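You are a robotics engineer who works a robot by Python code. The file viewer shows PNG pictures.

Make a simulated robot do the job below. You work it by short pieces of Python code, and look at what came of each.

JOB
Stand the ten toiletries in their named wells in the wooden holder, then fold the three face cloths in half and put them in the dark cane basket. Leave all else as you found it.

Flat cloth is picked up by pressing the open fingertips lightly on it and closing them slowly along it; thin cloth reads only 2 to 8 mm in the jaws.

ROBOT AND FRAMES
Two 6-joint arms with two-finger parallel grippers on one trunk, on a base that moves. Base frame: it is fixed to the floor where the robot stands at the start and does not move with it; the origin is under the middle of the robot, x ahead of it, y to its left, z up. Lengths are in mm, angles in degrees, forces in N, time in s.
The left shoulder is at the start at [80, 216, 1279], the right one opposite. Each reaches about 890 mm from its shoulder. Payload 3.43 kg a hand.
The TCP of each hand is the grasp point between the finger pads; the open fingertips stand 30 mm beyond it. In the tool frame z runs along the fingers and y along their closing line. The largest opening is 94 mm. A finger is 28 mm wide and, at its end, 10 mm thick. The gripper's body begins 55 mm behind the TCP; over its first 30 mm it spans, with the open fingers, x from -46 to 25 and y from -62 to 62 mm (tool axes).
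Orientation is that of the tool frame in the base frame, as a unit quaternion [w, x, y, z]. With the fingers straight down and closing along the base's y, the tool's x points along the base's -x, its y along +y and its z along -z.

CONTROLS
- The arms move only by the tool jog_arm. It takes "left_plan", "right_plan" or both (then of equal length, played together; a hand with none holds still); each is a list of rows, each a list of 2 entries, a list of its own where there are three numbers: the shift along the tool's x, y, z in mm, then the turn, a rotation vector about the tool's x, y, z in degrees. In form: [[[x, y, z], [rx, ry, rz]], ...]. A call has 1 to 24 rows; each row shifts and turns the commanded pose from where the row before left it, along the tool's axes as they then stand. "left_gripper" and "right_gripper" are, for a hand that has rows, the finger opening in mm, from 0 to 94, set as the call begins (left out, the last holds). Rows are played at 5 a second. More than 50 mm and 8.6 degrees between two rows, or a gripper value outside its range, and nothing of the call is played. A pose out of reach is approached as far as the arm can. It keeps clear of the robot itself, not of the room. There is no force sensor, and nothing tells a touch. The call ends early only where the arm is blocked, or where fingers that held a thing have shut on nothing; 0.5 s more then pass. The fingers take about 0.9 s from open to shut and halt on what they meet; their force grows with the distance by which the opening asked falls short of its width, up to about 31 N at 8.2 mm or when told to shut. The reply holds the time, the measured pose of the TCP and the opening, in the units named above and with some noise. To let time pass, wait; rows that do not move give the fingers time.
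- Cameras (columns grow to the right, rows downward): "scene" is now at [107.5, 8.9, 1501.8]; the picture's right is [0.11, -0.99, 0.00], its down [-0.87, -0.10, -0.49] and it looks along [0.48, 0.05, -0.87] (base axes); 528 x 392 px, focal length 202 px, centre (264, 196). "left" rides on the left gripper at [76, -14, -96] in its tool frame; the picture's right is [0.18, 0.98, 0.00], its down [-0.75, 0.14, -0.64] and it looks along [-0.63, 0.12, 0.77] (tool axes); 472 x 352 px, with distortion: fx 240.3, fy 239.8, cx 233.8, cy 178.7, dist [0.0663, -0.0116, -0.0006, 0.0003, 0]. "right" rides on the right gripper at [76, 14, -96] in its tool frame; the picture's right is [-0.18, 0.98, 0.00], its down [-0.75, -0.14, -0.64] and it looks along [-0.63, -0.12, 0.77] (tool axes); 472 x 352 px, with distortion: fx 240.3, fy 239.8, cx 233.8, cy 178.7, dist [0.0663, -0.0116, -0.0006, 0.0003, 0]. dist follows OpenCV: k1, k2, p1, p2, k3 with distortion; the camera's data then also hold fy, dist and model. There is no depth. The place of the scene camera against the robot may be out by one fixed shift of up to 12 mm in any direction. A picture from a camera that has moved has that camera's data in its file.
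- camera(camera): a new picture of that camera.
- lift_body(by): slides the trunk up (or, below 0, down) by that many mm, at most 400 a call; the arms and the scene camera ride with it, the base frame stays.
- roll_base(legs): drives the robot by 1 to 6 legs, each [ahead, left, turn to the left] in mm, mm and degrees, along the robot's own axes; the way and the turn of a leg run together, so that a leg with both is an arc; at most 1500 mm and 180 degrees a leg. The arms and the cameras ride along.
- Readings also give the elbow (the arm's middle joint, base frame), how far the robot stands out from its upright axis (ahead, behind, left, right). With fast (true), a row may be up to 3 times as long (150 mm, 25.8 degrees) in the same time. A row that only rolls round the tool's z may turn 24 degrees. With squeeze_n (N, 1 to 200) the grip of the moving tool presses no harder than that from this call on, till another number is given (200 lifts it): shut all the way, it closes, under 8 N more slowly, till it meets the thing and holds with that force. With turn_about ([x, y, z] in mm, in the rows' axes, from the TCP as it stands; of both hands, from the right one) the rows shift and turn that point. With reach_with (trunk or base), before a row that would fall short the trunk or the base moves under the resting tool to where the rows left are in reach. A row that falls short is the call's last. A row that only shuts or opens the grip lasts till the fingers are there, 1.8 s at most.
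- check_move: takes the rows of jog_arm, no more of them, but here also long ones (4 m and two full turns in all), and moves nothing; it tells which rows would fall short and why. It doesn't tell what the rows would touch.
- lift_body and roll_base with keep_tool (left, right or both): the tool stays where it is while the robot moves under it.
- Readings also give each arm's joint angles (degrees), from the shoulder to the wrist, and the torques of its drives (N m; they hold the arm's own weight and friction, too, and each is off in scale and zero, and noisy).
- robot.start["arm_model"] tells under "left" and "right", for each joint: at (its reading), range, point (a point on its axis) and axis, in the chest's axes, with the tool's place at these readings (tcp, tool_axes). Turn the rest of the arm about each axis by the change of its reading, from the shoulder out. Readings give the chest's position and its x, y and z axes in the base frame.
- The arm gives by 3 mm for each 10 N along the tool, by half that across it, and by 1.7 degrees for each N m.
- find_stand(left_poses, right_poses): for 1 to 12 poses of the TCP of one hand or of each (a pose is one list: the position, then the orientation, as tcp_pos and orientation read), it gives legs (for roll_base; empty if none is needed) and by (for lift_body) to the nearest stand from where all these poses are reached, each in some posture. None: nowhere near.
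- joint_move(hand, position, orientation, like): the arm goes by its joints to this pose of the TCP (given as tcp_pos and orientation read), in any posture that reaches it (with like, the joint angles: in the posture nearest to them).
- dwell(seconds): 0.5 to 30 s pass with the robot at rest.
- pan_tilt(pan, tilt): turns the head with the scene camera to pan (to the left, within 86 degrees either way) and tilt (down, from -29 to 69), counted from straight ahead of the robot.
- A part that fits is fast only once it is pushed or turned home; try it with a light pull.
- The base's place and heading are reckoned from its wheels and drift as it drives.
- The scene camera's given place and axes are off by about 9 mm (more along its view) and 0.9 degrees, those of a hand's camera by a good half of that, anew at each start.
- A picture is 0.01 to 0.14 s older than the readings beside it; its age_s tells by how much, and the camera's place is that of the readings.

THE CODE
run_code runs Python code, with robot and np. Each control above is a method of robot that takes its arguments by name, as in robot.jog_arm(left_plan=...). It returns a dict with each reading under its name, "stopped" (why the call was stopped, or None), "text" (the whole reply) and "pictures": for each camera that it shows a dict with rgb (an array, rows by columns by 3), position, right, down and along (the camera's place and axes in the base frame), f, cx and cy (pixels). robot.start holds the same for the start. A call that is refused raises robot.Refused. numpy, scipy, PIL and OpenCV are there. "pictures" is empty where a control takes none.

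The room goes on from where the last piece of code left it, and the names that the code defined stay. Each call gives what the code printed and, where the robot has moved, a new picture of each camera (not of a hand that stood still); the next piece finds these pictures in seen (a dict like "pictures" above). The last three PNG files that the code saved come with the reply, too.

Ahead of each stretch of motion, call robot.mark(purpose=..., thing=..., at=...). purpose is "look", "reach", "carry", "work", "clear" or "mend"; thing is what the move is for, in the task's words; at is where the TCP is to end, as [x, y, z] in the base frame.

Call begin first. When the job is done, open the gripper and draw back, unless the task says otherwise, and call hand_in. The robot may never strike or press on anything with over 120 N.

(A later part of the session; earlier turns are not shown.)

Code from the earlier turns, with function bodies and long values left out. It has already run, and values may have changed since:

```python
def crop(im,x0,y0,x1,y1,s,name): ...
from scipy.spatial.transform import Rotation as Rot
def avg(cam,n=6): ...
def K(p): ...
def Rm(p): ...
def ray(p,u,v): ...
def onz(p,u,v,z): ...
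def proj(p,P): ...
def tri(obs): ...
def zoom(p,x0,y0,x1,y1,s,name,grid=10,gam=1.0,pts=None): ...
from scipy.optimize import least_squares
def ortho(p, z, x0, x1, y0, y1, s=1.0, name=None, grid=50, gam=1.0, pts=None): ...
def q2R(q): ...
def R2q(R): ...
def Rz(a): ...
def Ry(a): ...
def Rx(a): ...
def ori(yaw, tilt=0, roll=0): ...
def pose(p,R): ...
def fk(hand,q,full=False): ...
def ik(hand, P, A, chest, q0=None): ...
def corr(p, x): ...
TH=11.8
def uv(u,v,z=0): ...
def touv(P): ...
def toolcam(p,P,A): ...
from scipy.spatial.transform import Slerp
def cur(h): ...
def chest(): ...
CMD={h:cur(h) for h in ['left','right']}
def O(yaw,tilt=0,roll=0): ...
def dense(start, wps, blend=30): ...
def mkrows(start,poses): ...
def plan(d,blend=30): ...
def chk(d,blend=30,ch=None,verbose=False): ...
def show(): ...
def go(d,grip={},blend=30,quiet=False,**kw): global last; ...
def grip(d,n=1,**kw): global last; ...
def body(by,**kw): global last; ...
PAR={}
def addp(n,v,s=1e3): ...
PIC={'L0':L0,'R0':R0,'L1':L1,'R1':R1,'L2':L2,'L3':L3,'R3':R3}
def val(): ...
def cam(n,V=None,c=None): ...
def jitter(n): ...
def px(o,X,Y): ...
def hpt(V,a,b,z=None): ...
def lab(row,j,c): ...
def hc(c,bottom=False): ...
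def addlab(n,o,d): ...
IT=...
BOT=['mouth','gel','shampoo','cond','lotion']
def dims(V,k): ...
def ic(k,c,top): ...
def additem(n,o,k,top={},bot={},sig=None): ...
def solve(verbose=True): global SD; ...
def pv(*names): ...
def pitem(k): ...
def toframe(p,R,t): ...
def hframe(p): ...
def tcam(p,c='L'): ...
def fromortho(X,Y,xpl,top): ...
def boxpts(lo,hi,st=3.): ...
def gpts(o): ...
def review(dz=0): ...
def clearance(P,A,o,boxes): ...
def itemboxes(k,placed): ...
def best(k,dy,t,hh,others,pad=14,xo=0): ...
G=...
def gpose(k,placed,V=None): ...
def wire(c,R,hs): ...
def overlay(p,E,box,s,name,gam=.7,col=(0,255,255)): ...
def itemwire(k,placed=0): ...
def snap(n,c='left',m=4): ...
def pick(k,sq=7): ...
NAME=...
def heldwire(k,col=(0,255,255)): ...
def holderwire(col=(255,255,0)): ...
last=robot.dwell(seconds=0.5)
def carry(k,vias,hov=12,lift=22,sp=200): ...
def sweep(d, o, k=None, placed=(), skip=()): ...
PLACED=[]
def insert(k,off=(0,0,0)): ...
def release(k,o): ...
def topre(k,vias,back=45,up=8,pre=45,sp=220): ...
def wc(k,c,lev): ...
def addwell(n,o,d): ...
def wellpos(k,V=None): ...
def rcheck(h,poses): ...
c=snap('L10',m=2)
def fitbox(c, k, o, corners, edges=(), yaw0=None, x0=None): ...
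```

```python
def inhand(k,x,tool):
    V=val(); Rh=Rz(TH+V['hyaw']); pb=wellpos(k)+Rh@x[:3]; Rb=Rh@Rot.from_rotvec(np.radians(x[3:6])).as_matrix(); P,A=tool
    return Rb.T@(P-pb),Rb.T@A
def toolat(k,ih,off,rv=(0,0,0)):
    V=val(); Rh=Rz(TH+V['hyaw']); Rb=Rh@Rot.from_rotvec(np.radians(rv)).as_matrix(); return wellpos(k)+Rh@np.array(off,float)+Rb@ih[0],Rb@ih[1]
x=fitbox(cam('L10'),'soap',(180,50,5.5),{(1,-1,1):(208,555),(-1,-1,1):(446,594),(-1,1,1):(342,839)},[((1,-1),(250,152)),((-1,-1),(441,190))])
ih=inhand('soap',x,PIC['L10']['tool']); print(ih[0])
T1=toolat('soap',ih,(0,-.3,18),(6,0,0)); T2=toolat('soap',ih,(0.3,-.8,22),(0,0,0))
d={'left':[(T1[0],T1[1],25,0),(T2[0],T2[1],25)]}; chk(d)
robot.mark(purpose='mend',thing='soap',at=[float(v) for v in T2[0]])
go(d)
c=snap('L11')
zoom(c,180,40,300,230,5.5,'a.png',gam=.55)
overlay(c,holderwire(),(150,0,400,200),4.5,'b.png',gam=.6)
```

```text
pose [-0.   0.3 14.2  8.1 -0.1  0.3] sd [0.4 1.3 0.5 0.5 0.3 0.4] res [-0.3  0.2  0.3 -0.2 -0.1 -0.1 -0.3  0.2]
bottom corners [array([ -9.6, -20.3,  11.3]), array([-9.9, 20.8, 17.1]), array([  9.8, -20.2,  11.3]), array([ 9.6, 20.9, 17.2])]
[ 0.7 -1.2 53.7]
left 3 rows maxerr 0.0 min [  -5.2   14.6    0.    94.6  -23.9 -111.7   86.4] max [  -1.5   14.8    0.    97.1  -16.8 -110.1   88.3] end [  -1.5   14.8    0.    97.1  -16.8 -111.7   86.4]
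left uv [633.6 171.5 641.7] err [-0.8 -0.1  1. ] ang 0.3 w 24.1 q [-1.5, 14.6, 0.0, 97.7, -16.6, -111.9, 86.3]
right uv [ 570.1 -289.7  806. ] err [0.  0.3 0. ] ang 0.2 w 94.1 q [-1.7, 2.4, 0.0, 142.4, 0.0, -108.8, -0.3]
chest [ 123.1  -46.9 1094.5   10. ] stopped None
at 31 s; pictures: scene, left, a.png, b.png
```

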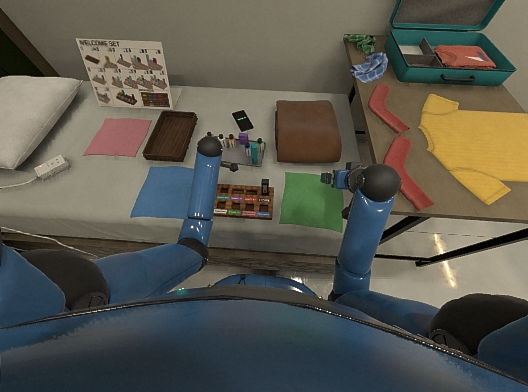

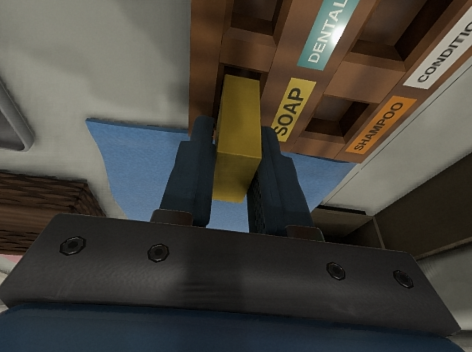

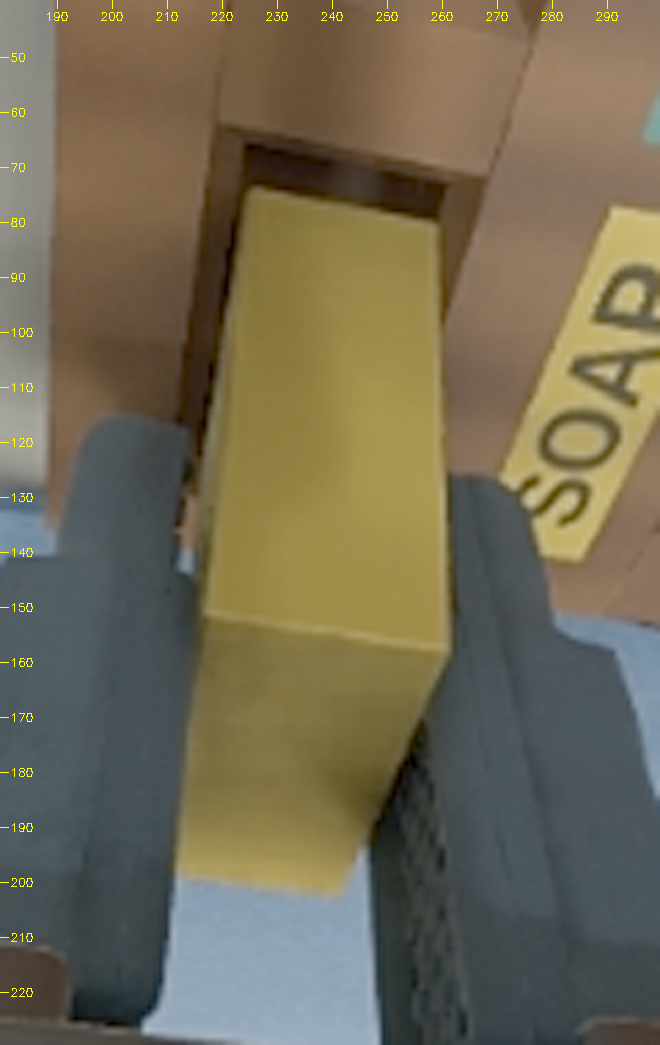

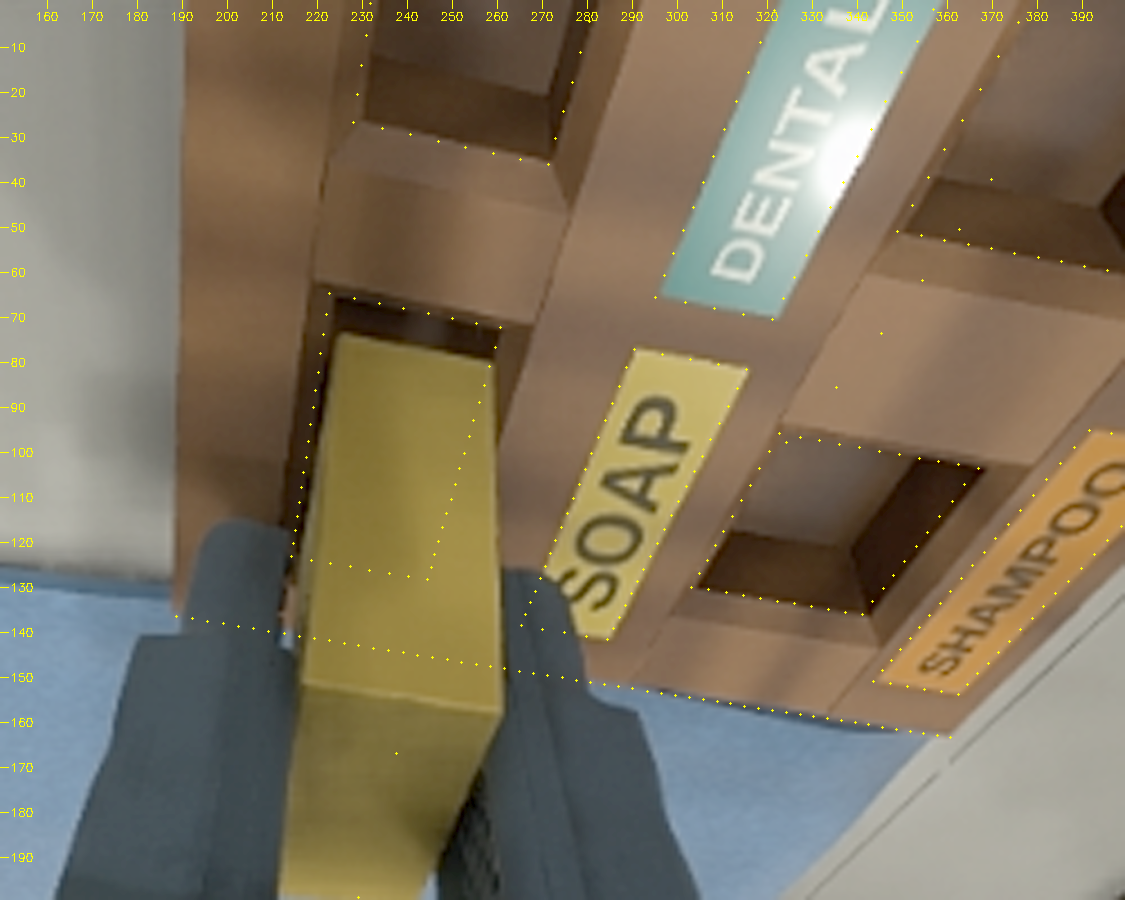

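```python
o=(150,0,4.5)
addlab('L11',o,{('b',0):dict(fr=(636,348),nr=(748,369),nl=(608,640)),('b',1):dict(fl=(661,296),nl=(780,319)),('f',0):dict(fr=(1094,429),fl=(878,683),nl=(961,695)),('h',0):dict(nl=(951,738))})
addwell('L11',o,{'dental':dict(ifl=(363,122),inl=(550,161),bnl=(547,100)),'shampoo':dict(ifl=(697,588),inl=(866,614),bnl=(850,550),ofr=(786,424),onr=(1034,466)),'soap':dict(ofr=(318,283),onr=(535,326)),'cond':dict(ifl=(903,233))})
o=(100,0,4)
addlab('L10',o,{('b',0):dict(fr=(778,365),nr=(881,383),nl=(745,588)),('b',1):dict(fl=(803,324),nl=(908,345)),('f',0):dict(fl=(986,627),nl=(1060,637)),('h',0):dict(nl=(1052,668))})
addwell('L10',o,{'dental':dict(ifl=(522,167),inl=(700,204)),'shampoo':dict(ifl=(828,546),inl=(980,571),bnl=(973,512))})
addlab('L9',o,{('b',0):dict(fr=(763,217),nr=(861,235),fl=(664,453),nl=(739,466)),('b',1):dict(fl=(785,173),nl=(885,192)),('f',0):dict(fr=(1158,291),fl=(966,504),nl=(1037,515)),('h',0):dict(fl=(367,441),nl=(1030,550))})
addwell('L9',o,{'shampoo':dict(ifl=(816,421),inl=(960,445),bnl=(953,385))})
solve()
pv(*['L%d'%i for i in range(6)]);pv(*'hu hv hyaw hz hp bedz z0 wb wf wc wz wo wd soap_w soap_d soap_h bot_w'.split())
print([(n,[round(PAR[n+k][0],2) for k in 'xyzabc']) for n in ['L6','L7','L9','L10','L11']])
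x=fitbox(cam('L11'),'soap',(180,40,5.5),{(1,-1,1):(207,612),(-1,-1,1):(447,652),(-1,1,1):(342,897),(1,-1,0):(248,186),(-1,-1,0):(438,222)},x0=np.array([0,0,22,0,0,0]))
fitbox(cam('L9'),'soap',(180,30,5.5),{(1,-1,1):(207,646),(-1,-1,1):(431,670),(-1,1,1):(337,859),(1,-1,0):(247,174),(-1,-1,0):(434,208)},x0=np.array([0,0,30,0,0,0]))
```

```text
rms 0.44 bad [('R1', 'f2fl', array([-1.8,  0.6])), ('R1', 'b1fl', array([-2.1,  0.3])), ('R1', 'b0nr', array([ 1.9, -0.3])), ('L3', 'gel1nl', array([1.6, 0.9])), ('L3', 'cond0fl', array([0.5, 2.2])), ('L7', 'wdentalifr', array([-1.7, -0.1])), ('L5', 'shampoo1nr', array([-1.6, -0.5])), ('L11', 'wshampooofr', array([-1.2,  1.1])), ('L11', 'wshampooonr', array([-1.2,  1.3])), ('L10', 'wshampoobnl', array([-0.4, -2.4]))]
L0=0.25±0.26, L1=0.79±0.51, L2=1.45±0.56, L3=0.03±0.09, L4=0.28±0.09, L5=0.22±0.07
hu=591.86±0.40, hv=59.30±0.34, hyaw=-0.51±0.11, hz=585.15±0.72, hp=57.07±0.10, bedz=561.38±1.40, z0=564.06±0.91, wb=40.40±0.24, wf=-27.55±0.23, wc=1.13±0.12, wz=3.81±0.17, wo=4.37±0.12, wd=19.53±0.30, soap_w=41.64±0.28, soap_d=19.25±0.29, soap_h=56.89±0.43, bot_w=26.68±0.21
[('L6', [np.float64(-0.04), np.float64(-0.15), np.float64(-0.04), np.float64(-0.03), np.float64(0.03), np.float64(0.01)]), ('L7', [np.float64(-0.03), np.float64(-0.0), np.float64(-0.28), np.float64(-0.0), np.float64(0.0), np.float64(-0.02)]), ('L9', [np.float64(-0.06), np.float64(0.04), np.float64(-0.01), np.float64(0.01), np.float64(0.0), np.float64(-0.0)]), ('L10', [np.float64(-0.07), np.float64(-0.03), np.float64(0.07), np.float64(0.04), np.float64(-0.01), np.float64(-0.0)]), ('L11', [np.float64(-0.04), np.float64(0.03), np.float64(0.14), np.float64(0.04), np.float64(-0.02), np.float64(-0.0)])]
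pose [ 0.4 -1.2 23.1 -0.3 -0.5 -0. ] sd [0.3 0.4 0.5 0.3 0.3 0.4] res [-0.1  0.4  0.1 -0.4 -0.2  0.1  0.5  0.  -0.4 -0.1]
bottom corners [array([ -9.2, -22. ,  23.1]), array([-9.2, 19.6, 22.9]), array([ 10. , -22. ,  23.3]), array([10. , 19.6, 23.1])]
pose [ 0.1  0.2 29.9 -0.7 -1.6  0.2] sd [0.3 0.5 0.5 0.4 0.3 0.5] res [ 0.4 -0.4 -0.4  0.4  0.1  0.2  0.3  0.  -0.4 -0.3]
bottom corners [array([ -9.4, -20.7,  29.9]), array([-9.6, 20.9, 29.4]), array([  9.8, -20.6,  30.4]), array([ 9.6, 21. , 29.9])]
at 31 s; pictures: none, as the robot has not moved
```

```python
ih=inhand('soap',x,PIC['L11']['tool'])
T1=toolat('soap',ih,(0.3,-.6,19.5)); T2=toolat('soap',ih,(0.3,-.6,11)); T3=toolat('soap',ih,(0.3,-.5,1.2))
robot.mark(purpose='carry',thing='soap',at=[float(v) for v in T3[0]])
go({'left':[(T1[0],T1[1],15,0),(T2[0],T2[1],18,0),(T3[0],T3[1],25)]})
c=snap('L12',m=2)
def boxwire(k,off=(0,0,0),col=(0,255,255)):
    V=val(); w,d,h=dims(V,k); Rh=Rz(TH+V['hyaw']); return [(a,b,col) for a,b in wire(wellpos(k)+Rh@(np.array(off)+[0,0,h/2]),Rh,np.array([d,w,h])/2)]
overlay(c,boxwire('soap')+holderwire(),(150,30,400,230),4.5,'b.png',gam=.6)
```

```text
left uv [633.1 172.1 619.9] err [-0.9  0.   0.1] ang 0.2 w 24.1 q [-1.6, 14.0, 0.0, 94.5, -16.8, -108.7, 87.3]
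right uv [ 570.1 -289.9  805.8] err [ 0.   0.1 -0.2] ang 0.2 w 94.1 q [-1.7, 2.3, 0.0, 142.4, 0.0, -108.7, -0.3]
chest [ 123.2  -47.2 1094.5   10. ] stopped None
at 33 s; pictures: scene, left, b.png
```

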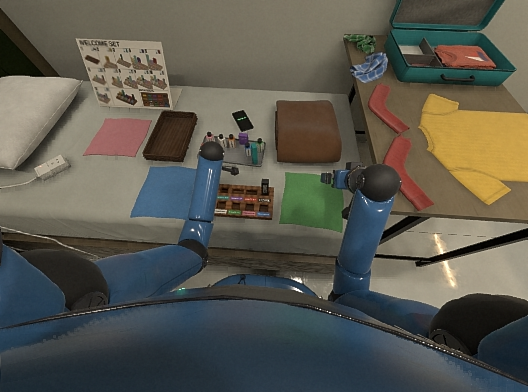

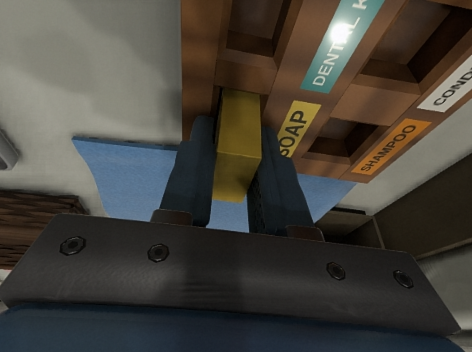

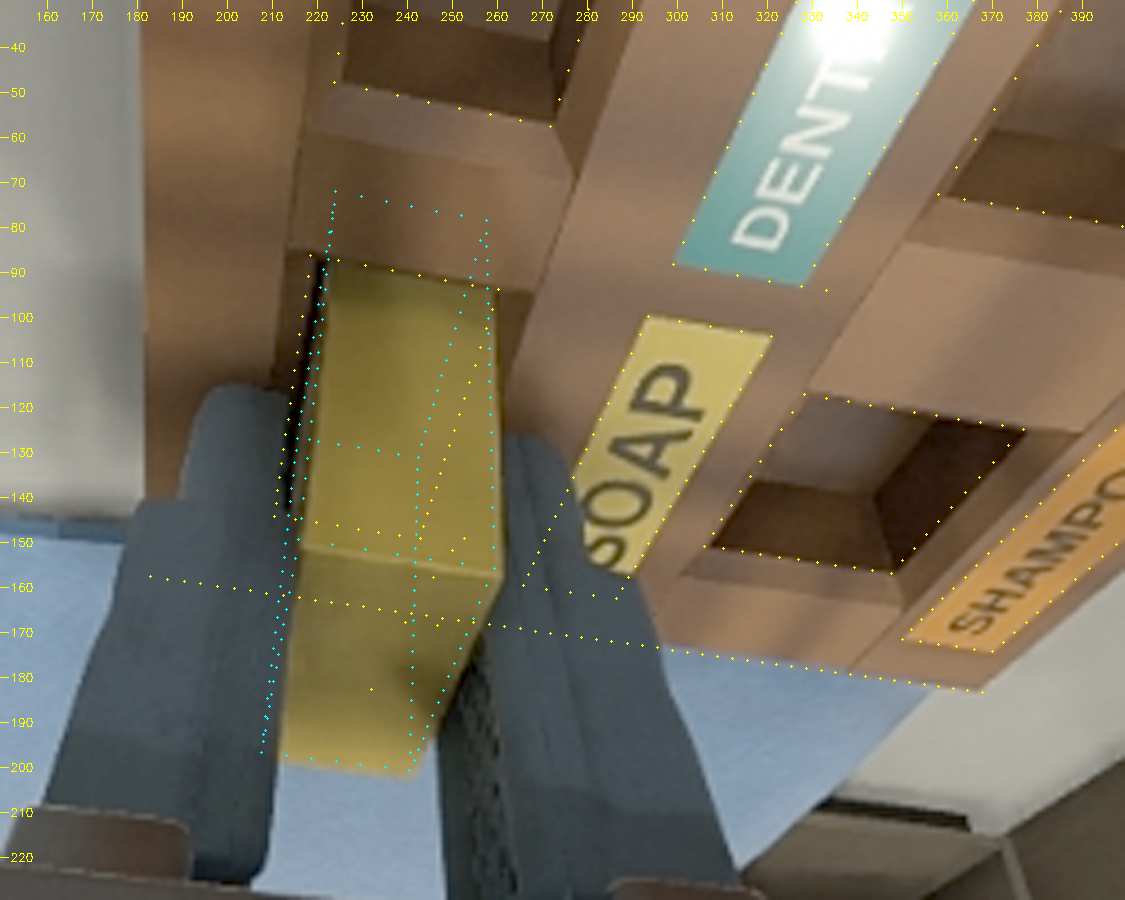

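```python
G.update({'lotion':[0,28,40,45,17,0,0],'cond':[-90,32,37,46,18,-5,0],'shampoo':[0,28,35,45,17,0,0],
   'cap':[0,30,58,48,17,0,0],'vanity':[90,24,38,51,18,0,-90],'dental':[0,22,44,100,17,0,0],'mouth':[0,26,40,45,17,0,0],'gel':[0,28,42,45,17,0,0]})
P,A=CMD['left']; P2,A2=gpose('lotion',0); sl=Slerp([0,1],Rot.from_matrix([A,A2]))
d={'left':[(P+uv(2,-6,42),sl(.02).as_matrix(),110,15),(uv(740,205,705),sl(.55).as_matrix(),220,50),(P2-45*A2[:,2]+[0,0,36],A2,180)]}
chk(d); sweep(d,40,None,['comb','soap'])
```

```text
left 16 rows maxerr 0.0 min [  -2.2   14.6    0.    57.6  -17.8 -113.5  -22.8] max [ 12.1  43.3   0.   99.3  10.7 -75.1  86.5] end [ 12.1  43.3   0.   57.6  10.7 -75.1 -22.8]
hand {'soap': 7.1, 'lotion': 42.5, 'cond': 46.5} load {}
at 33 s; pictures: none, as the robot has not moved
```

```python
release('soap',40)
robot.mark(purpose='reach',thing='body lotion',at=[float(v) for v in P2])
go(d); body(-36)
c=snap('L13')
overlay(c,sum([itemwire(k) for k in IT if k not in PLACED],[]),(40,0,400,220),3.4,'a.png')
zoom(avg('scene',3),190,150,300,230,9,'b.png',gam=.7)
```

```text
{'left': 40.0} None
left uv [875.8 228.9 700.8] err [-0.5  0.2  1. ] ang 0.4 w 40.0 q [12.2, 43.3, 0.0, 58.0, 10.6, -75.4, -22.5]
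right uv [ 570.  -289.9  805.9] err [-0.1  0.1 -0.1] ang 0.2 w 94.1 q [-1.7, 2.3, 0.0, 142.4, 0.0, -108.7, -0.3]
chest [ 123.   -47.1 1094.5   10. ] stopped None
left uv [875.3 228.7 665.3] err [-1.  -0.1  1.5] ang 0.4 w 40.0 q [12.1, 43.1, 0.0, 58.3, 10.5, -75.5, -22.3]
right uv [ 569.7 -290.   770.2] err [-0.3 -0.1  0.2] ang 0.2 w 94.1 q [-1.7, 2.3, 0.0, 142.4, 0.0, -108.7, -0.3]
chest [ 123.1  -47.2 1058.9   10. ] stopped None
at 38 s; pictures: scene, right, left, a.png, b.png
```

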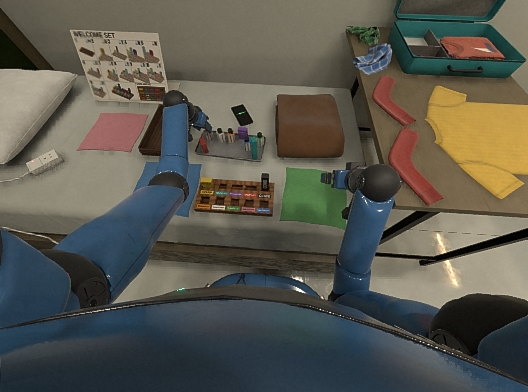

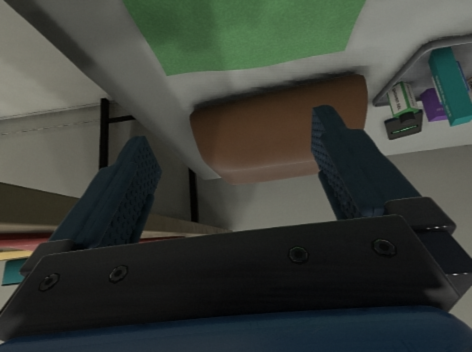

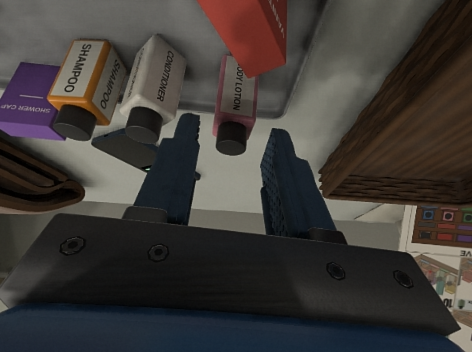

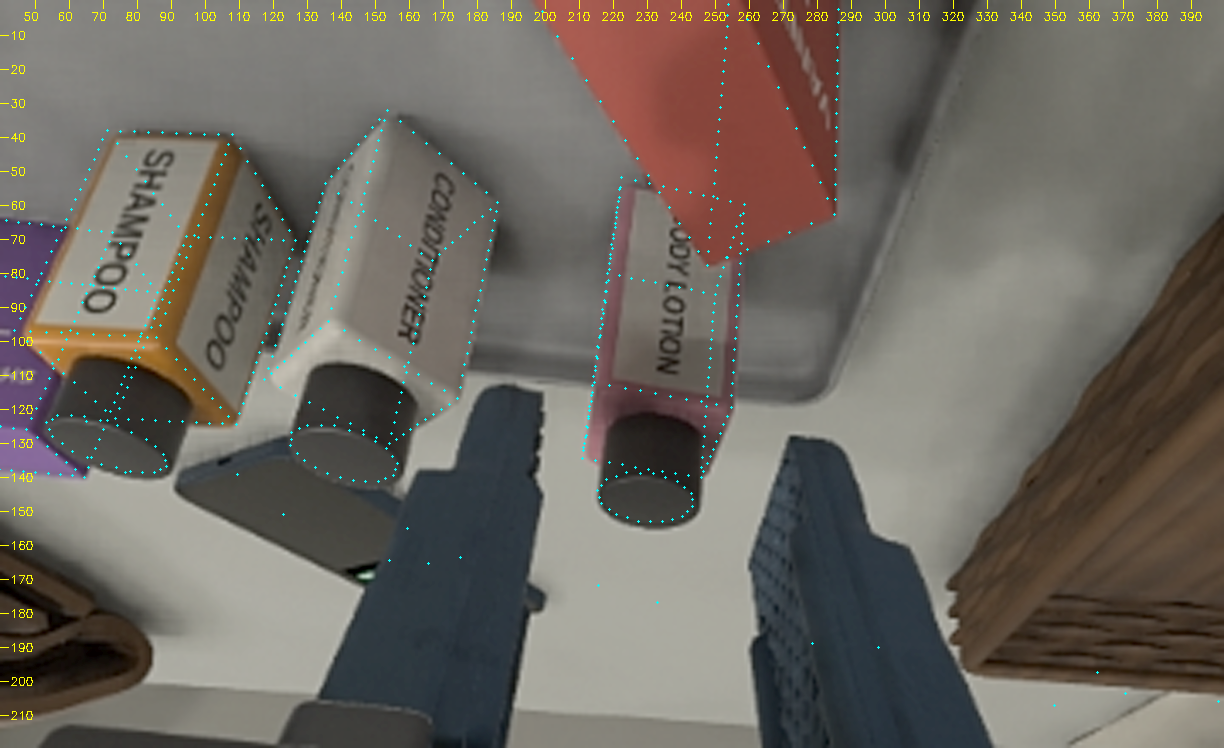

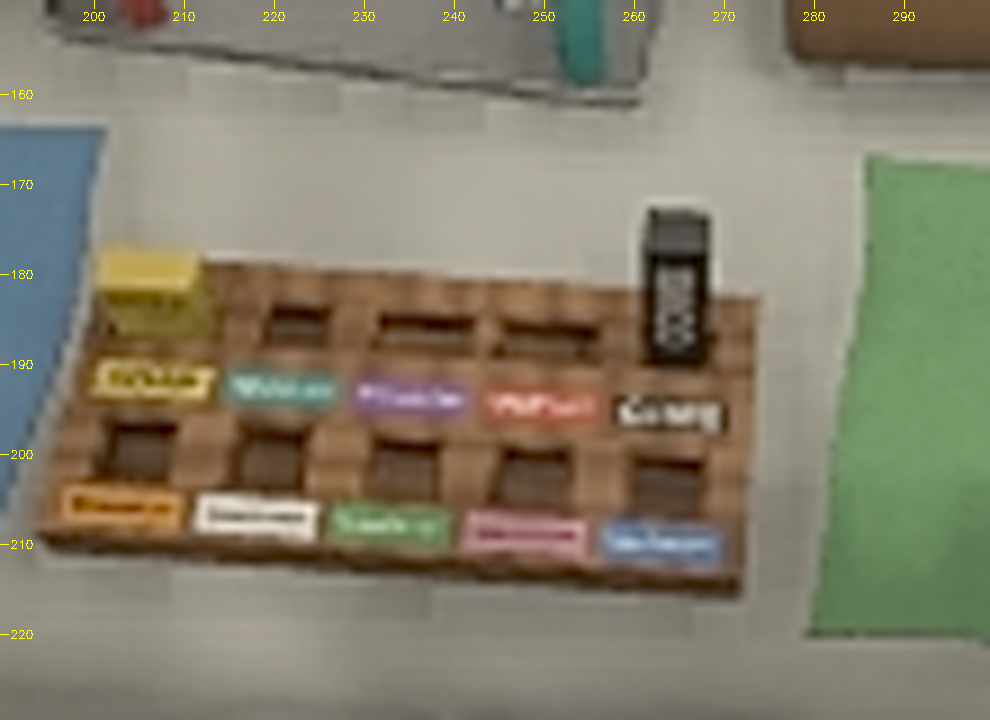

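```python
o=(40,0,3.4)
additem('L13',o,'shampoo',dict(c=(110,444)));additem('L13',o,'cond',dict(c=(347,454)));additem('L13',o,'lotion',dict(c=(649,502)))
additem('L13',o,'shampoo',dict(nr=(24,330),nl=(168,332),fl=(238,426)),dict(nr=(108,133),nl=(235,134),fl=(298,242)),sig=1.2)
additem('L13',o,'cond',dict(nr=(268,378),nl=(330,322),fl=(463,400)),dict(nr=(326,182),nl=(390,113),fl=(499,205)),sig=1.2)
additem('L13',o,'lotion',dict(nr=(599,391),nl=(737,408)),dict(nr=(622,183)),sig=1.2)
additem('L13',o,'vanity',dict(fl=(711,268),nl=(836,219)),sig=.7)
solve()
for k in ['lotion','cond','shampoo','bot']: pitem(k)
k='lotion'
pick(k,8)
P,A=gpose(k,0);P2,A2=gpose(k,1)
d=carry(k,[(P+uv(-45,-22,72),.15),(P2+uv(90,40,62),.85),(P2+uv(15,5,38),1)],hov=8,lift=40)
chk(d); sweep(d,27,k,PLACED)
c=snap('L14',m=2)
overlay(c,itemwire(k),(160,30,320,220),5,'a.png',gam=.55)
```

```text
rms 0.46 bad [('R1', 'f2fl', array([-1.8,  0.6])), ('R1', 'b1fl', array([-2.1,  0.3])), ('R1', 'b0nr', array([ 1.9, -0.3])), ('L3', 'gel1nl', array([1.7, 0.8])), ('L3', 'cond0fl', array([0.5, 2.2])), ('L2', 'lotion1fr', array([-0.2,  1.7])), ('L7', 'wdentalifr', array([-1.7, -0. ])), ('L5', 'shampoo1nr', array([-1.5, -0.8])), ('L11', 'wshampooofr', array([-1.2,  1.1])), ('L11', 'wshampooonr', array([-1.2,  1.3])), ('L10', 'wshampoobnl', array([-0.4, -2.4])), ('L13', 'shampoo1nr', array([-1.7, -0. ])), ('L13', 'shampoo1nl', array([-2.4,  1.6])), ('L13', 'lotion1nr', array([-0.6, -1.5]))]
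lotion_u=905.61±0.73, lotion_v=223.09±0.50, lotion_y=-10.96±1.50
cond_u=894.99±0.65, cond_v=165.38±0.46, cond_y=40.56±1.00
shampoo_u=896.76±0.69, shampoo_v=118.58±0.50, shampoo_y=0.93±1.02
bot_w=26.72±0.18, bot_h=52.28±0.39, bot_c=67.59±0.37
{'left': 27.7} None
left 14 rows maxerr 0.0 min [-26.1  -4.5   0.   42.4 -12.5 -99.5 -22.7] max [ 11.3  48.5   0.  127.   10.5 -64.8  22.9] end [-26.1  -4.5   0.  127.  -12.5 -97.1  22.9]
hand {'cond': 15.3, 'vanity': 27.7, 'comb': 34.6} load {'cond': 13.6, 'vanity': 14.2, 'comb': 45.3}
at 41 s; pictures: scene, left, a.png
```

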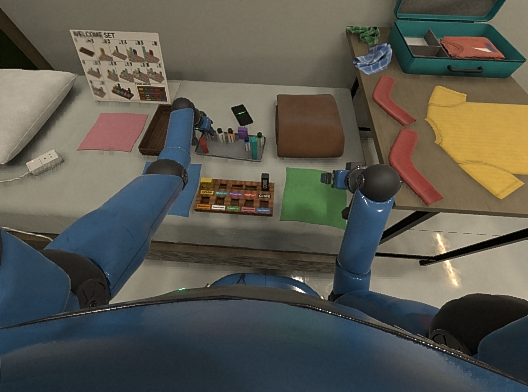

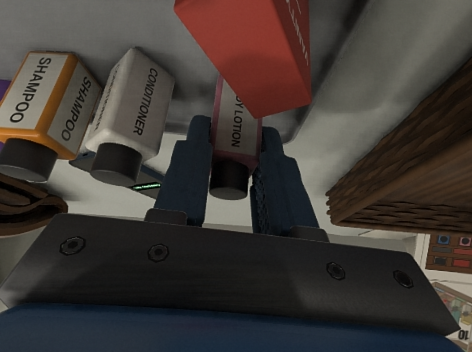

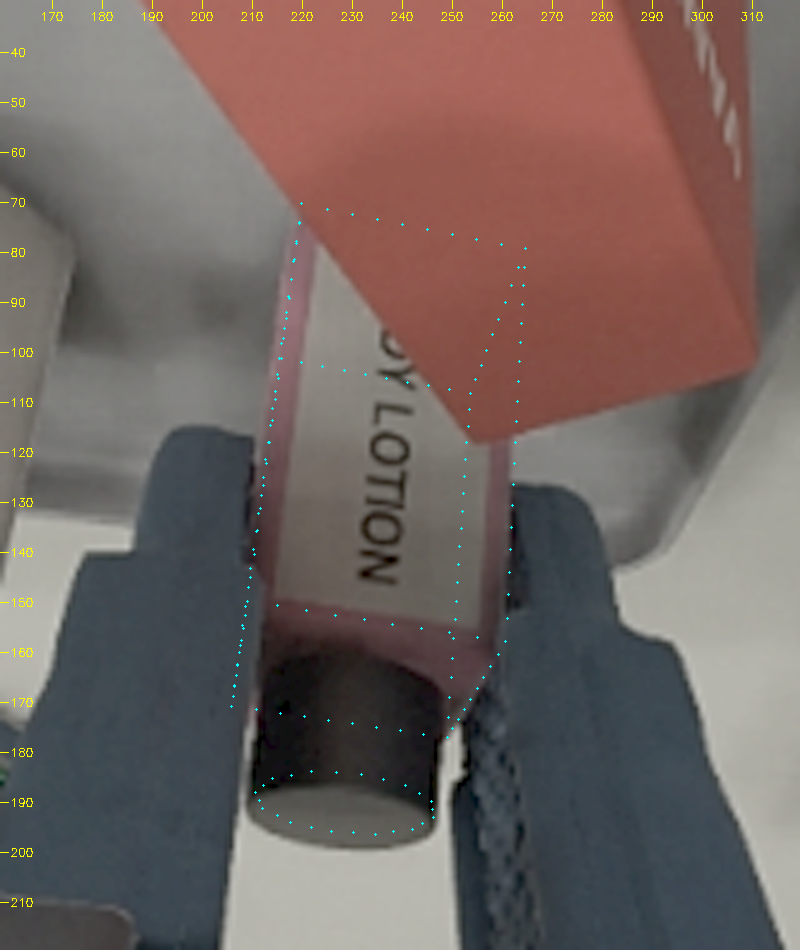

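```python
robot.mark(purpose='carry',thing=NAME[k],at=[float(v) for v in P2])
go(d)
c=snap('L15')
overlay(c,heldwire(k)+holderwire(),(140,10,340,210),5,'a.png',gam=.55)
zoom(c,180,30,300,210,6,'b.png',gam=.55)
```

```text
left uv [555.1   2.6 653.6] err [-0.8 -0.  -0. ] ang 0.1 w 27.7 q [-26.2, -4.6, 0.0, 127.2, -12.8, -97.2, 23.0]
right uv [ 569.9 -290.   769.8] err [-0.1  0.  -0.2] ang 0.2 w 94.1 q [-1.7, 2.3, 0.0, 142.4, 0.0, -108.7, -0.3]
chest [ 123.3  -47.1 1058.9   10. ] stopped None
at 44 s; pictures: scene, left, a.png, b.png
```

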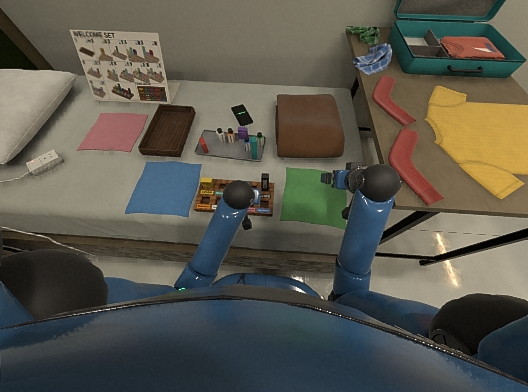

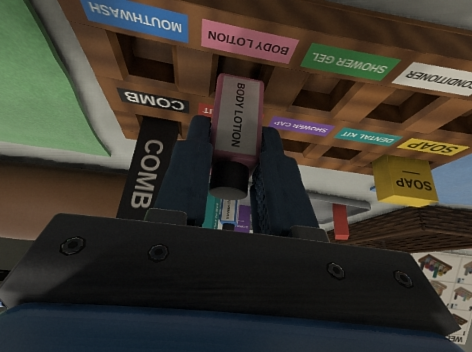

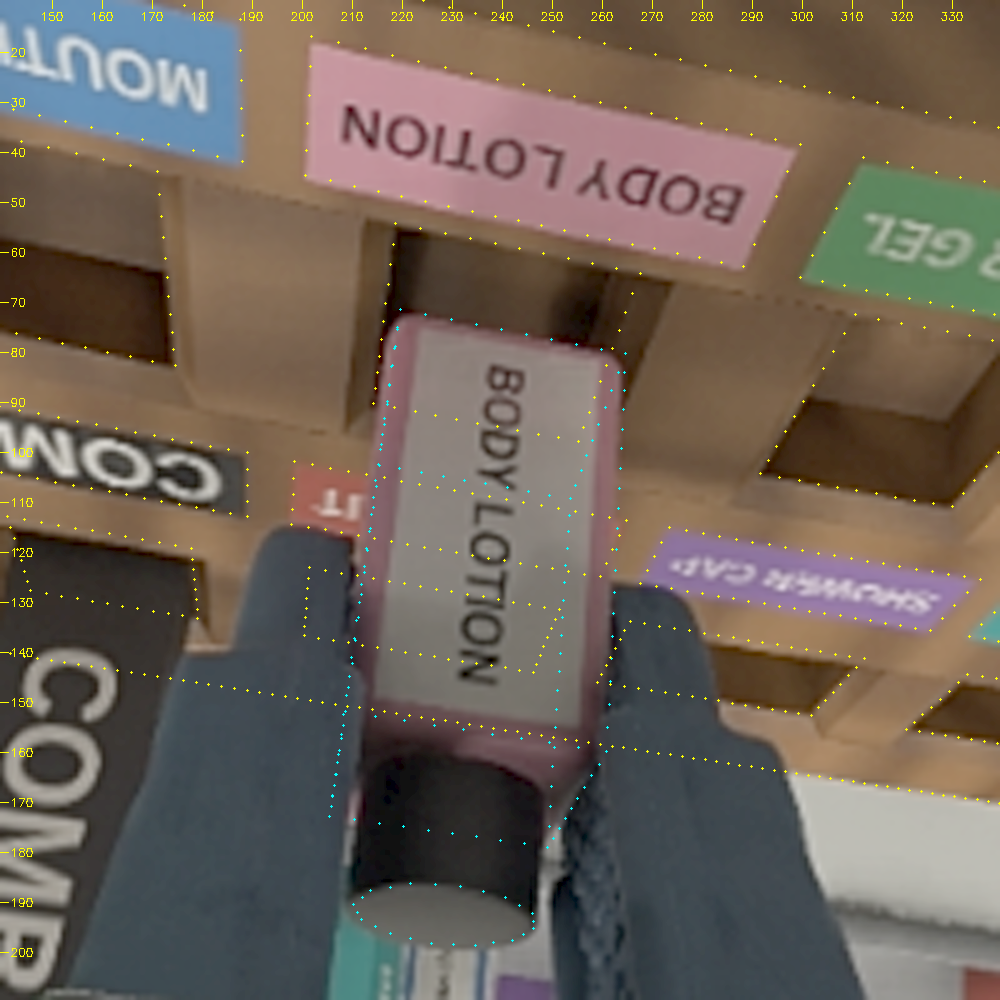

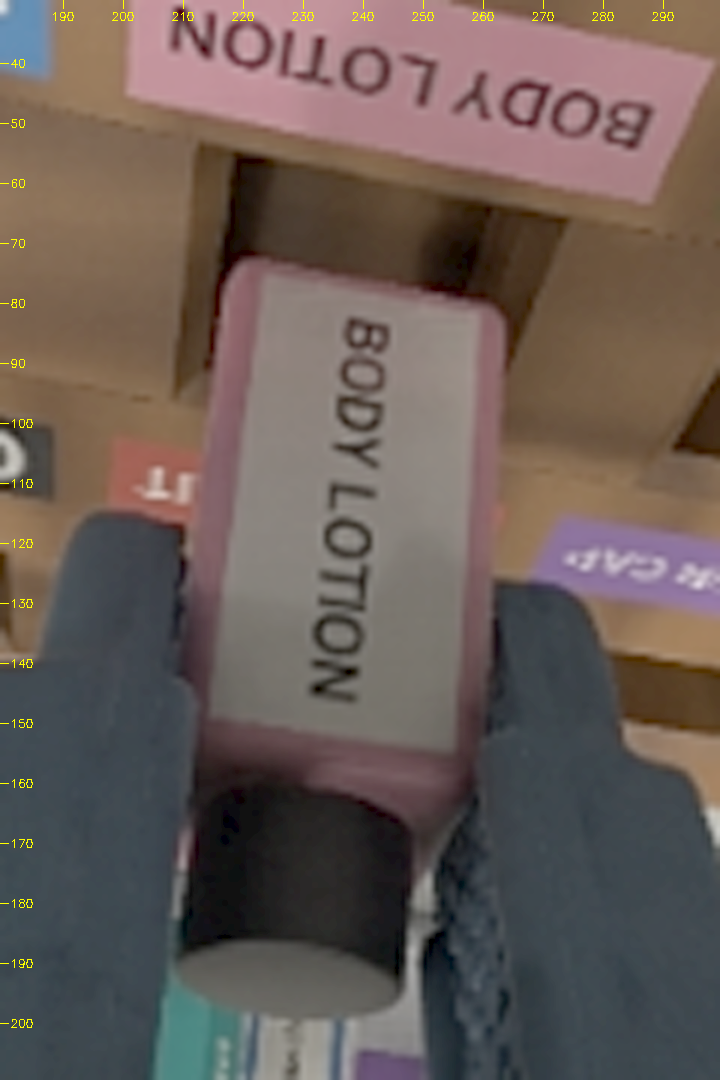

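```python
def insert(k,off=(0,0,0),ih=None):
    if ih is None: P2,A2=gpose(k,1); P2=P2+uv(*off)
    else: P2,A2=toolat(k,ih,off)
    robot.mark(purpose='carry',thing=NAME[k],at=[float(x) for x in P2])
    return go({'left':[(P2+[0,0,20],A2,30,0),(P2+[0,0,12],A2,22,0),(P2,A2,35)]})
insert(k,(.6,0,.4))
c=snap('L16',m=2)
overlay(c,boxwire(k)+holderwire(),(140,10,340,210),5,'a.png',gam=.55)
```

```text
left uv [555.8   2.6 627.2] err [-0.7 -0.1  1.2] ang 0.1 w 27.7 q [-26.1, -6.2, 0.0, 123.7, -12.5, -92.1, 24.1]
right uv [ 569.7 -290.   770. ] err [-0.3 -0.1  0. ] ang 0.2 w 94.1 q [-1.7, 2.2, 0.0, 142.4, 0.0, -108.6, -0.3]
chest [ 123.   -47.2 1059.    10. ] stopped None
at 45 s; pictures: scene, left, a.png
```

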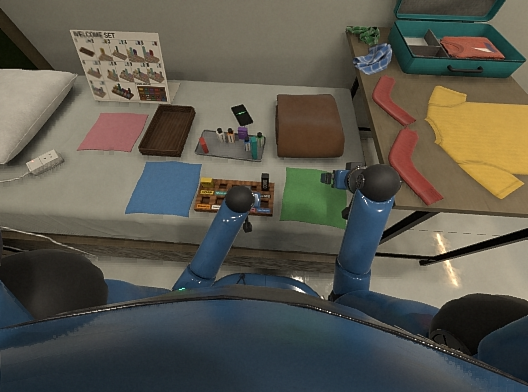

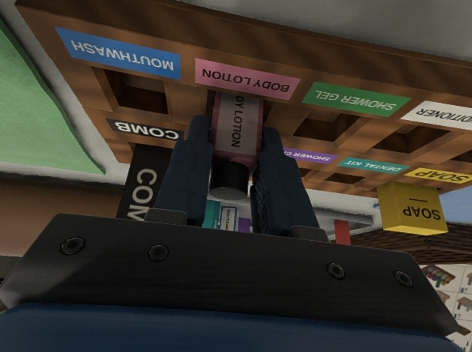

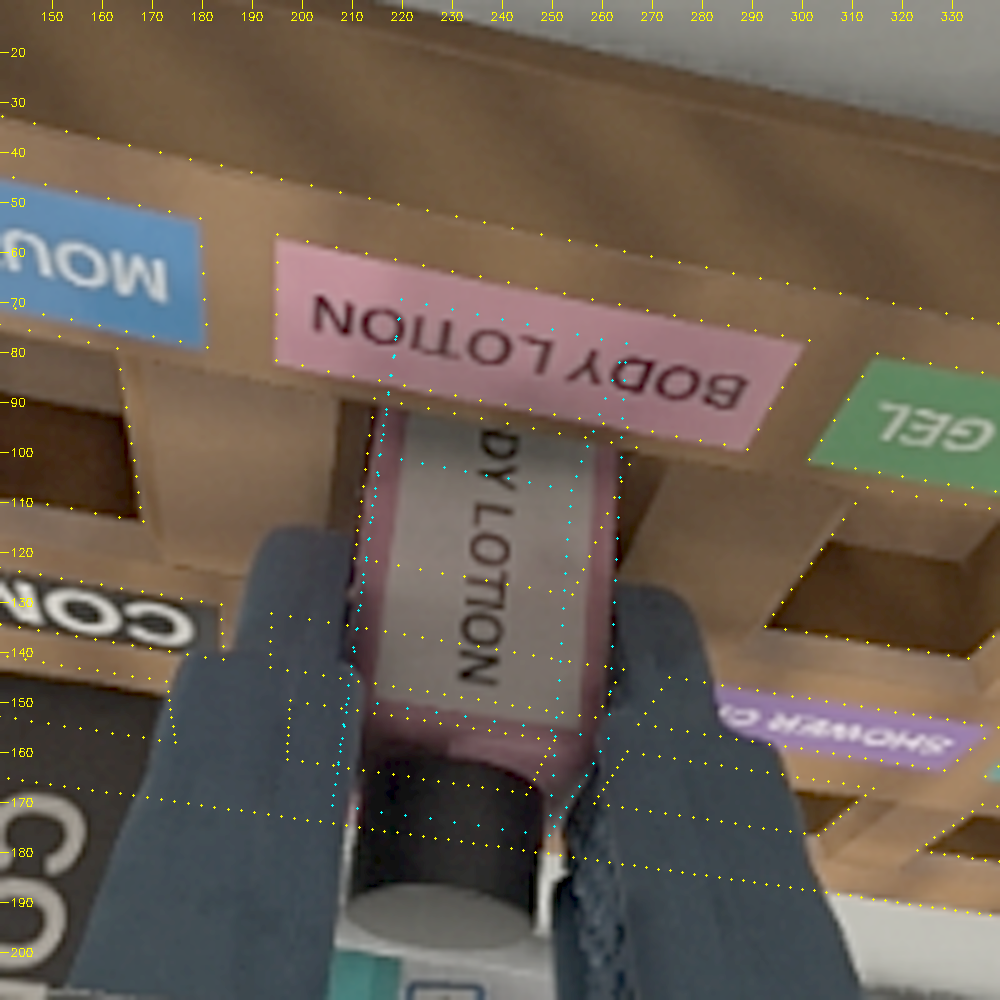

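```python
k='cond'; P2,A2=gpose(k,0)
d=topre(k,[(uv(640,70,700),.25),(uv(800,175,695),.9)],back=25,up=25)
chk(d); sweep(d,37,None,PLACED+['lotion'])
print(clearance(P2,A2,37,[b for m in IT if m!=k for b in itemboxes(m,m in PLACED+['lotion'])]))
```

```text
left 12 rows maxerr 0.0 min [ -26.5   -5.8    0.    45.5  -12.8 -100.6  -63.6] max [ 14.5  49.    0.  129.5  28.4 -79.6  23.7] end [ 14.5  49.    0.   45.5  28.4 -79.6 -63.6]
hand {'lotion': 5.1, 'cond': 17.7, 'vanity': 38.6} load {}
{'shampoo': 5.2, 'vanity': 39.9}
at 45 s; pictures: none, as the robot has not moved
```

```python
release('lotion',37)
robot.mark(purpose='reach',thing=NAME[k],at=[float(v) for v in P2])
go(d)
c=snap('L17')
def rest(): return sum([itemwire(m) for m in IT if m not in PLACED and m in ['cond','shampoo','cap','gel','mouth','dental','vanity']],[])
overlay(c,itemwire('cond')+itemwire('shampoo')+itemwire('cap'),(100,10,340,200),5,'a.png',gam=.6)
```

```text
{'left': 36.7} None
left uv [869.9 195.4 665.3] err [-0.4  0.8  1.9] ang 0.3 w 36.7 q [14.5, 48.7, 0.0, 46.4, 28.3, -80.0, -63.2]
right uv [ 569.8 -290.   769.8] err [-0.2  0.  -0.2] ang 0.2 w 94.1 q [-1.7, 2.2, 0.0, 142.4, 0.0, -108.6, -0.3]
chest [ 123.2  -47.1 1058.9   10. ] stopped None
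at 49 s; pictures: scene, left, a.png
```

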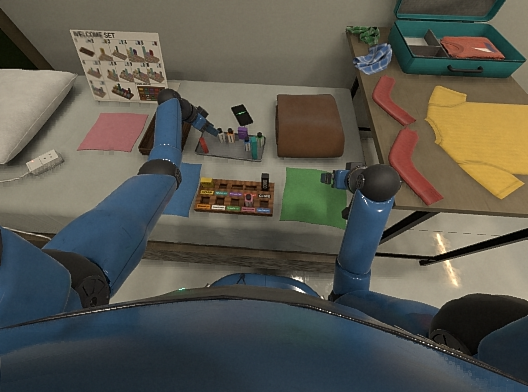

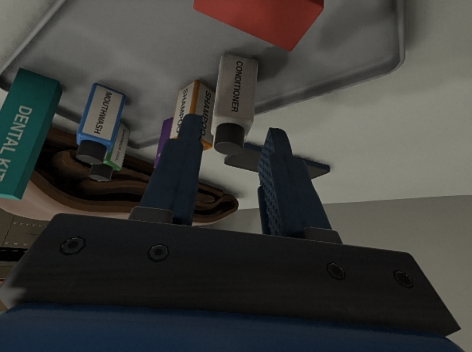

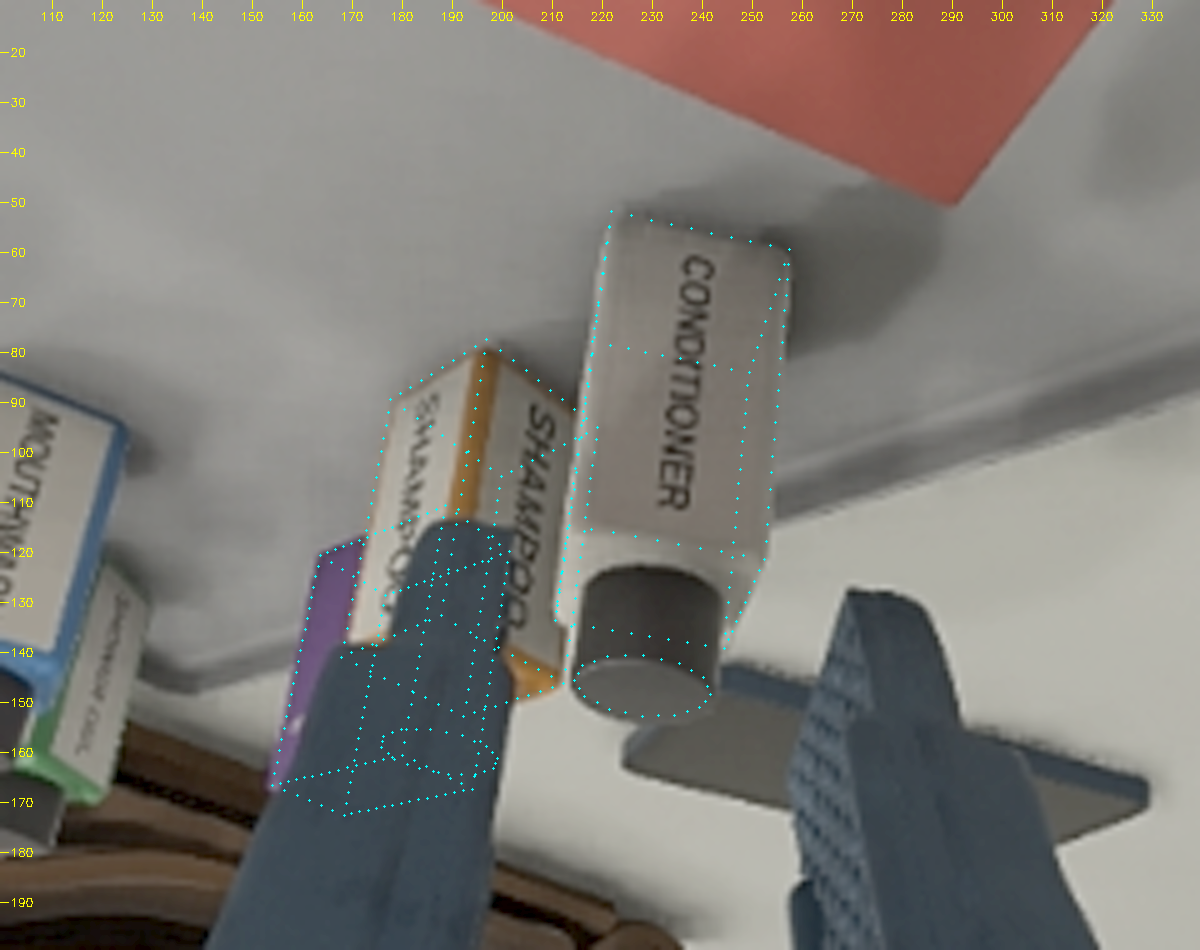

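```python
def getih(k):
    V=val(); dy,t,o,hh,pad,xo,dp=G[k]; P,A=cur('left'); B=uv(V[k+'_u'],V[k+'_v'],V['z0'])
    B=B+A[:,1]*(A[:,1]@(P-(B+[0,0,hh])))*np.array([1,1,0])
    yaw=np.degrees(np.arctan2(-A[0,1],A[1,1]))
    Rb=Rz(yaw-dp); return Rb.T@(P-B),Rb.T@A
def ihwire(k,ih,col=(0,255,255)):
    V=val(); w,d,h=dims(V,k); P,A=cur('left'); Rb=A@ih[1].T; B=P-Rb@ih[0]
    E=[(a,b,col) for a,b in wire(B+Rb@[0,0,h/2],Rb,np.array([d,w,h])/2)]
    if k in BOT:
        ps=[B+Rb@[10*np.cos(t),10*np.sin(t),V['bot_c']] for t in np.linspace(0,2*np.pi,13)]; E+=[(a,b,col) for a,b in zip(ps[:-1],ps[1:])]
    return E
def where(k,ih):
    V=val(); P,A=cur('left'); Rb=A@ih[1].T; B=P-Rb@ih[0]; Rh=Rz(TH+V['hyaw'])
    print('base off',Rh.T@(B-wellpos(k)),'rot',np.degrees(Rot.from_matrix(Rh.T@Rb).as_rotvec()))
def carry(k,ih,vias,hov=8,lift=30,sp=220):
    P,A=CMD['left']; H,A2=toolat(k,ih,(0,0,19.5+hov))
    w=[(P+[0,0,lift],A,100,22)]; sl=Slerp([0,1],Rot.from_matrix([A,A2]))
    for v in vias: w.append((v[0],sl(v[1]).as_matrix(),sp,40))
    w.append((H,A2,100)); return {'left':w}
P,A=gpose(k,0);P2,A2=gpose(k,1)
pick(k,8); ih=getih(k); print(ih[0],A.T@(cur('left')[0]-P))
d=carry(k,ih,[(P+uv(-55,-3,46),.1),(P2+uv(95,5,48),.9),(P2+uv(15,0,36),1)])
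chk(d); sweep(d,27,k,PLACED)
```

```text
{'left': 27.4} None
[-15.2  -0.   62.4] [-0.  -0.2 -1.3]
left 11 rows maxerr 0.0 min [ -3.9 -13.2   0.   30.3  -2.7 -92.2 -66.9] max [ 12.6  54.3   0.  134.1  29.3 -70.    4.4] end [ -3.9 -13.2   0.  134.1  -2.7 -89.    4.4]
hand {'shampoo': 9.6, 'soap': 17.6, 'vanity': 37.2} load {'shampoo': 14.4, 'soap': 16.8, 'vanity': 36.6}
at 52 s; pictures: scene, left
```

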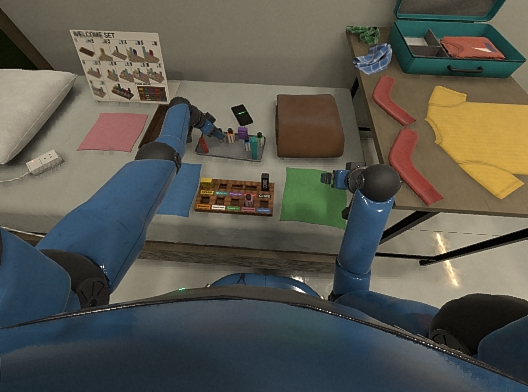

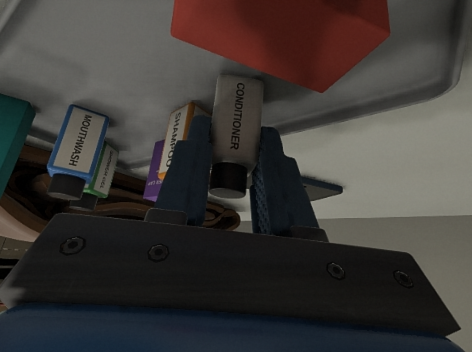

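```python
robot.mark(purpose='carry',thing=NAME[k],at=[float(v) for v in P2])
go(d); where(k,ih)
c=snap('L18')
overlay(c,ihwire(k,ih)+holderwire(),(160,20,320,210),5.5,'a.png',gam=.55)
```

```text
left uv [548.7 116.4 656. ] err [-0.9 -0.6  0.5] ang 0.1 w 27.4 q [-4.0, -13.4, 0.0, 134.4, -2.8, -89.0, 4.6]
right uv [ 569.8 -290.1  769.8] err [-0.2 -0.1 -0.2] ang 0.2 w 94.1 q [-1.7, 2.3, 0.0, 142.4, 0.0, -108.6, -0.3]
chest [ 123.3  -47.1 1058.9   10. ] stopped None
base off [-0.9 -0.4 28. ] rot [-0.1 -0.1  0.1]
at 54 s; pictures: scene, left, a.png
```

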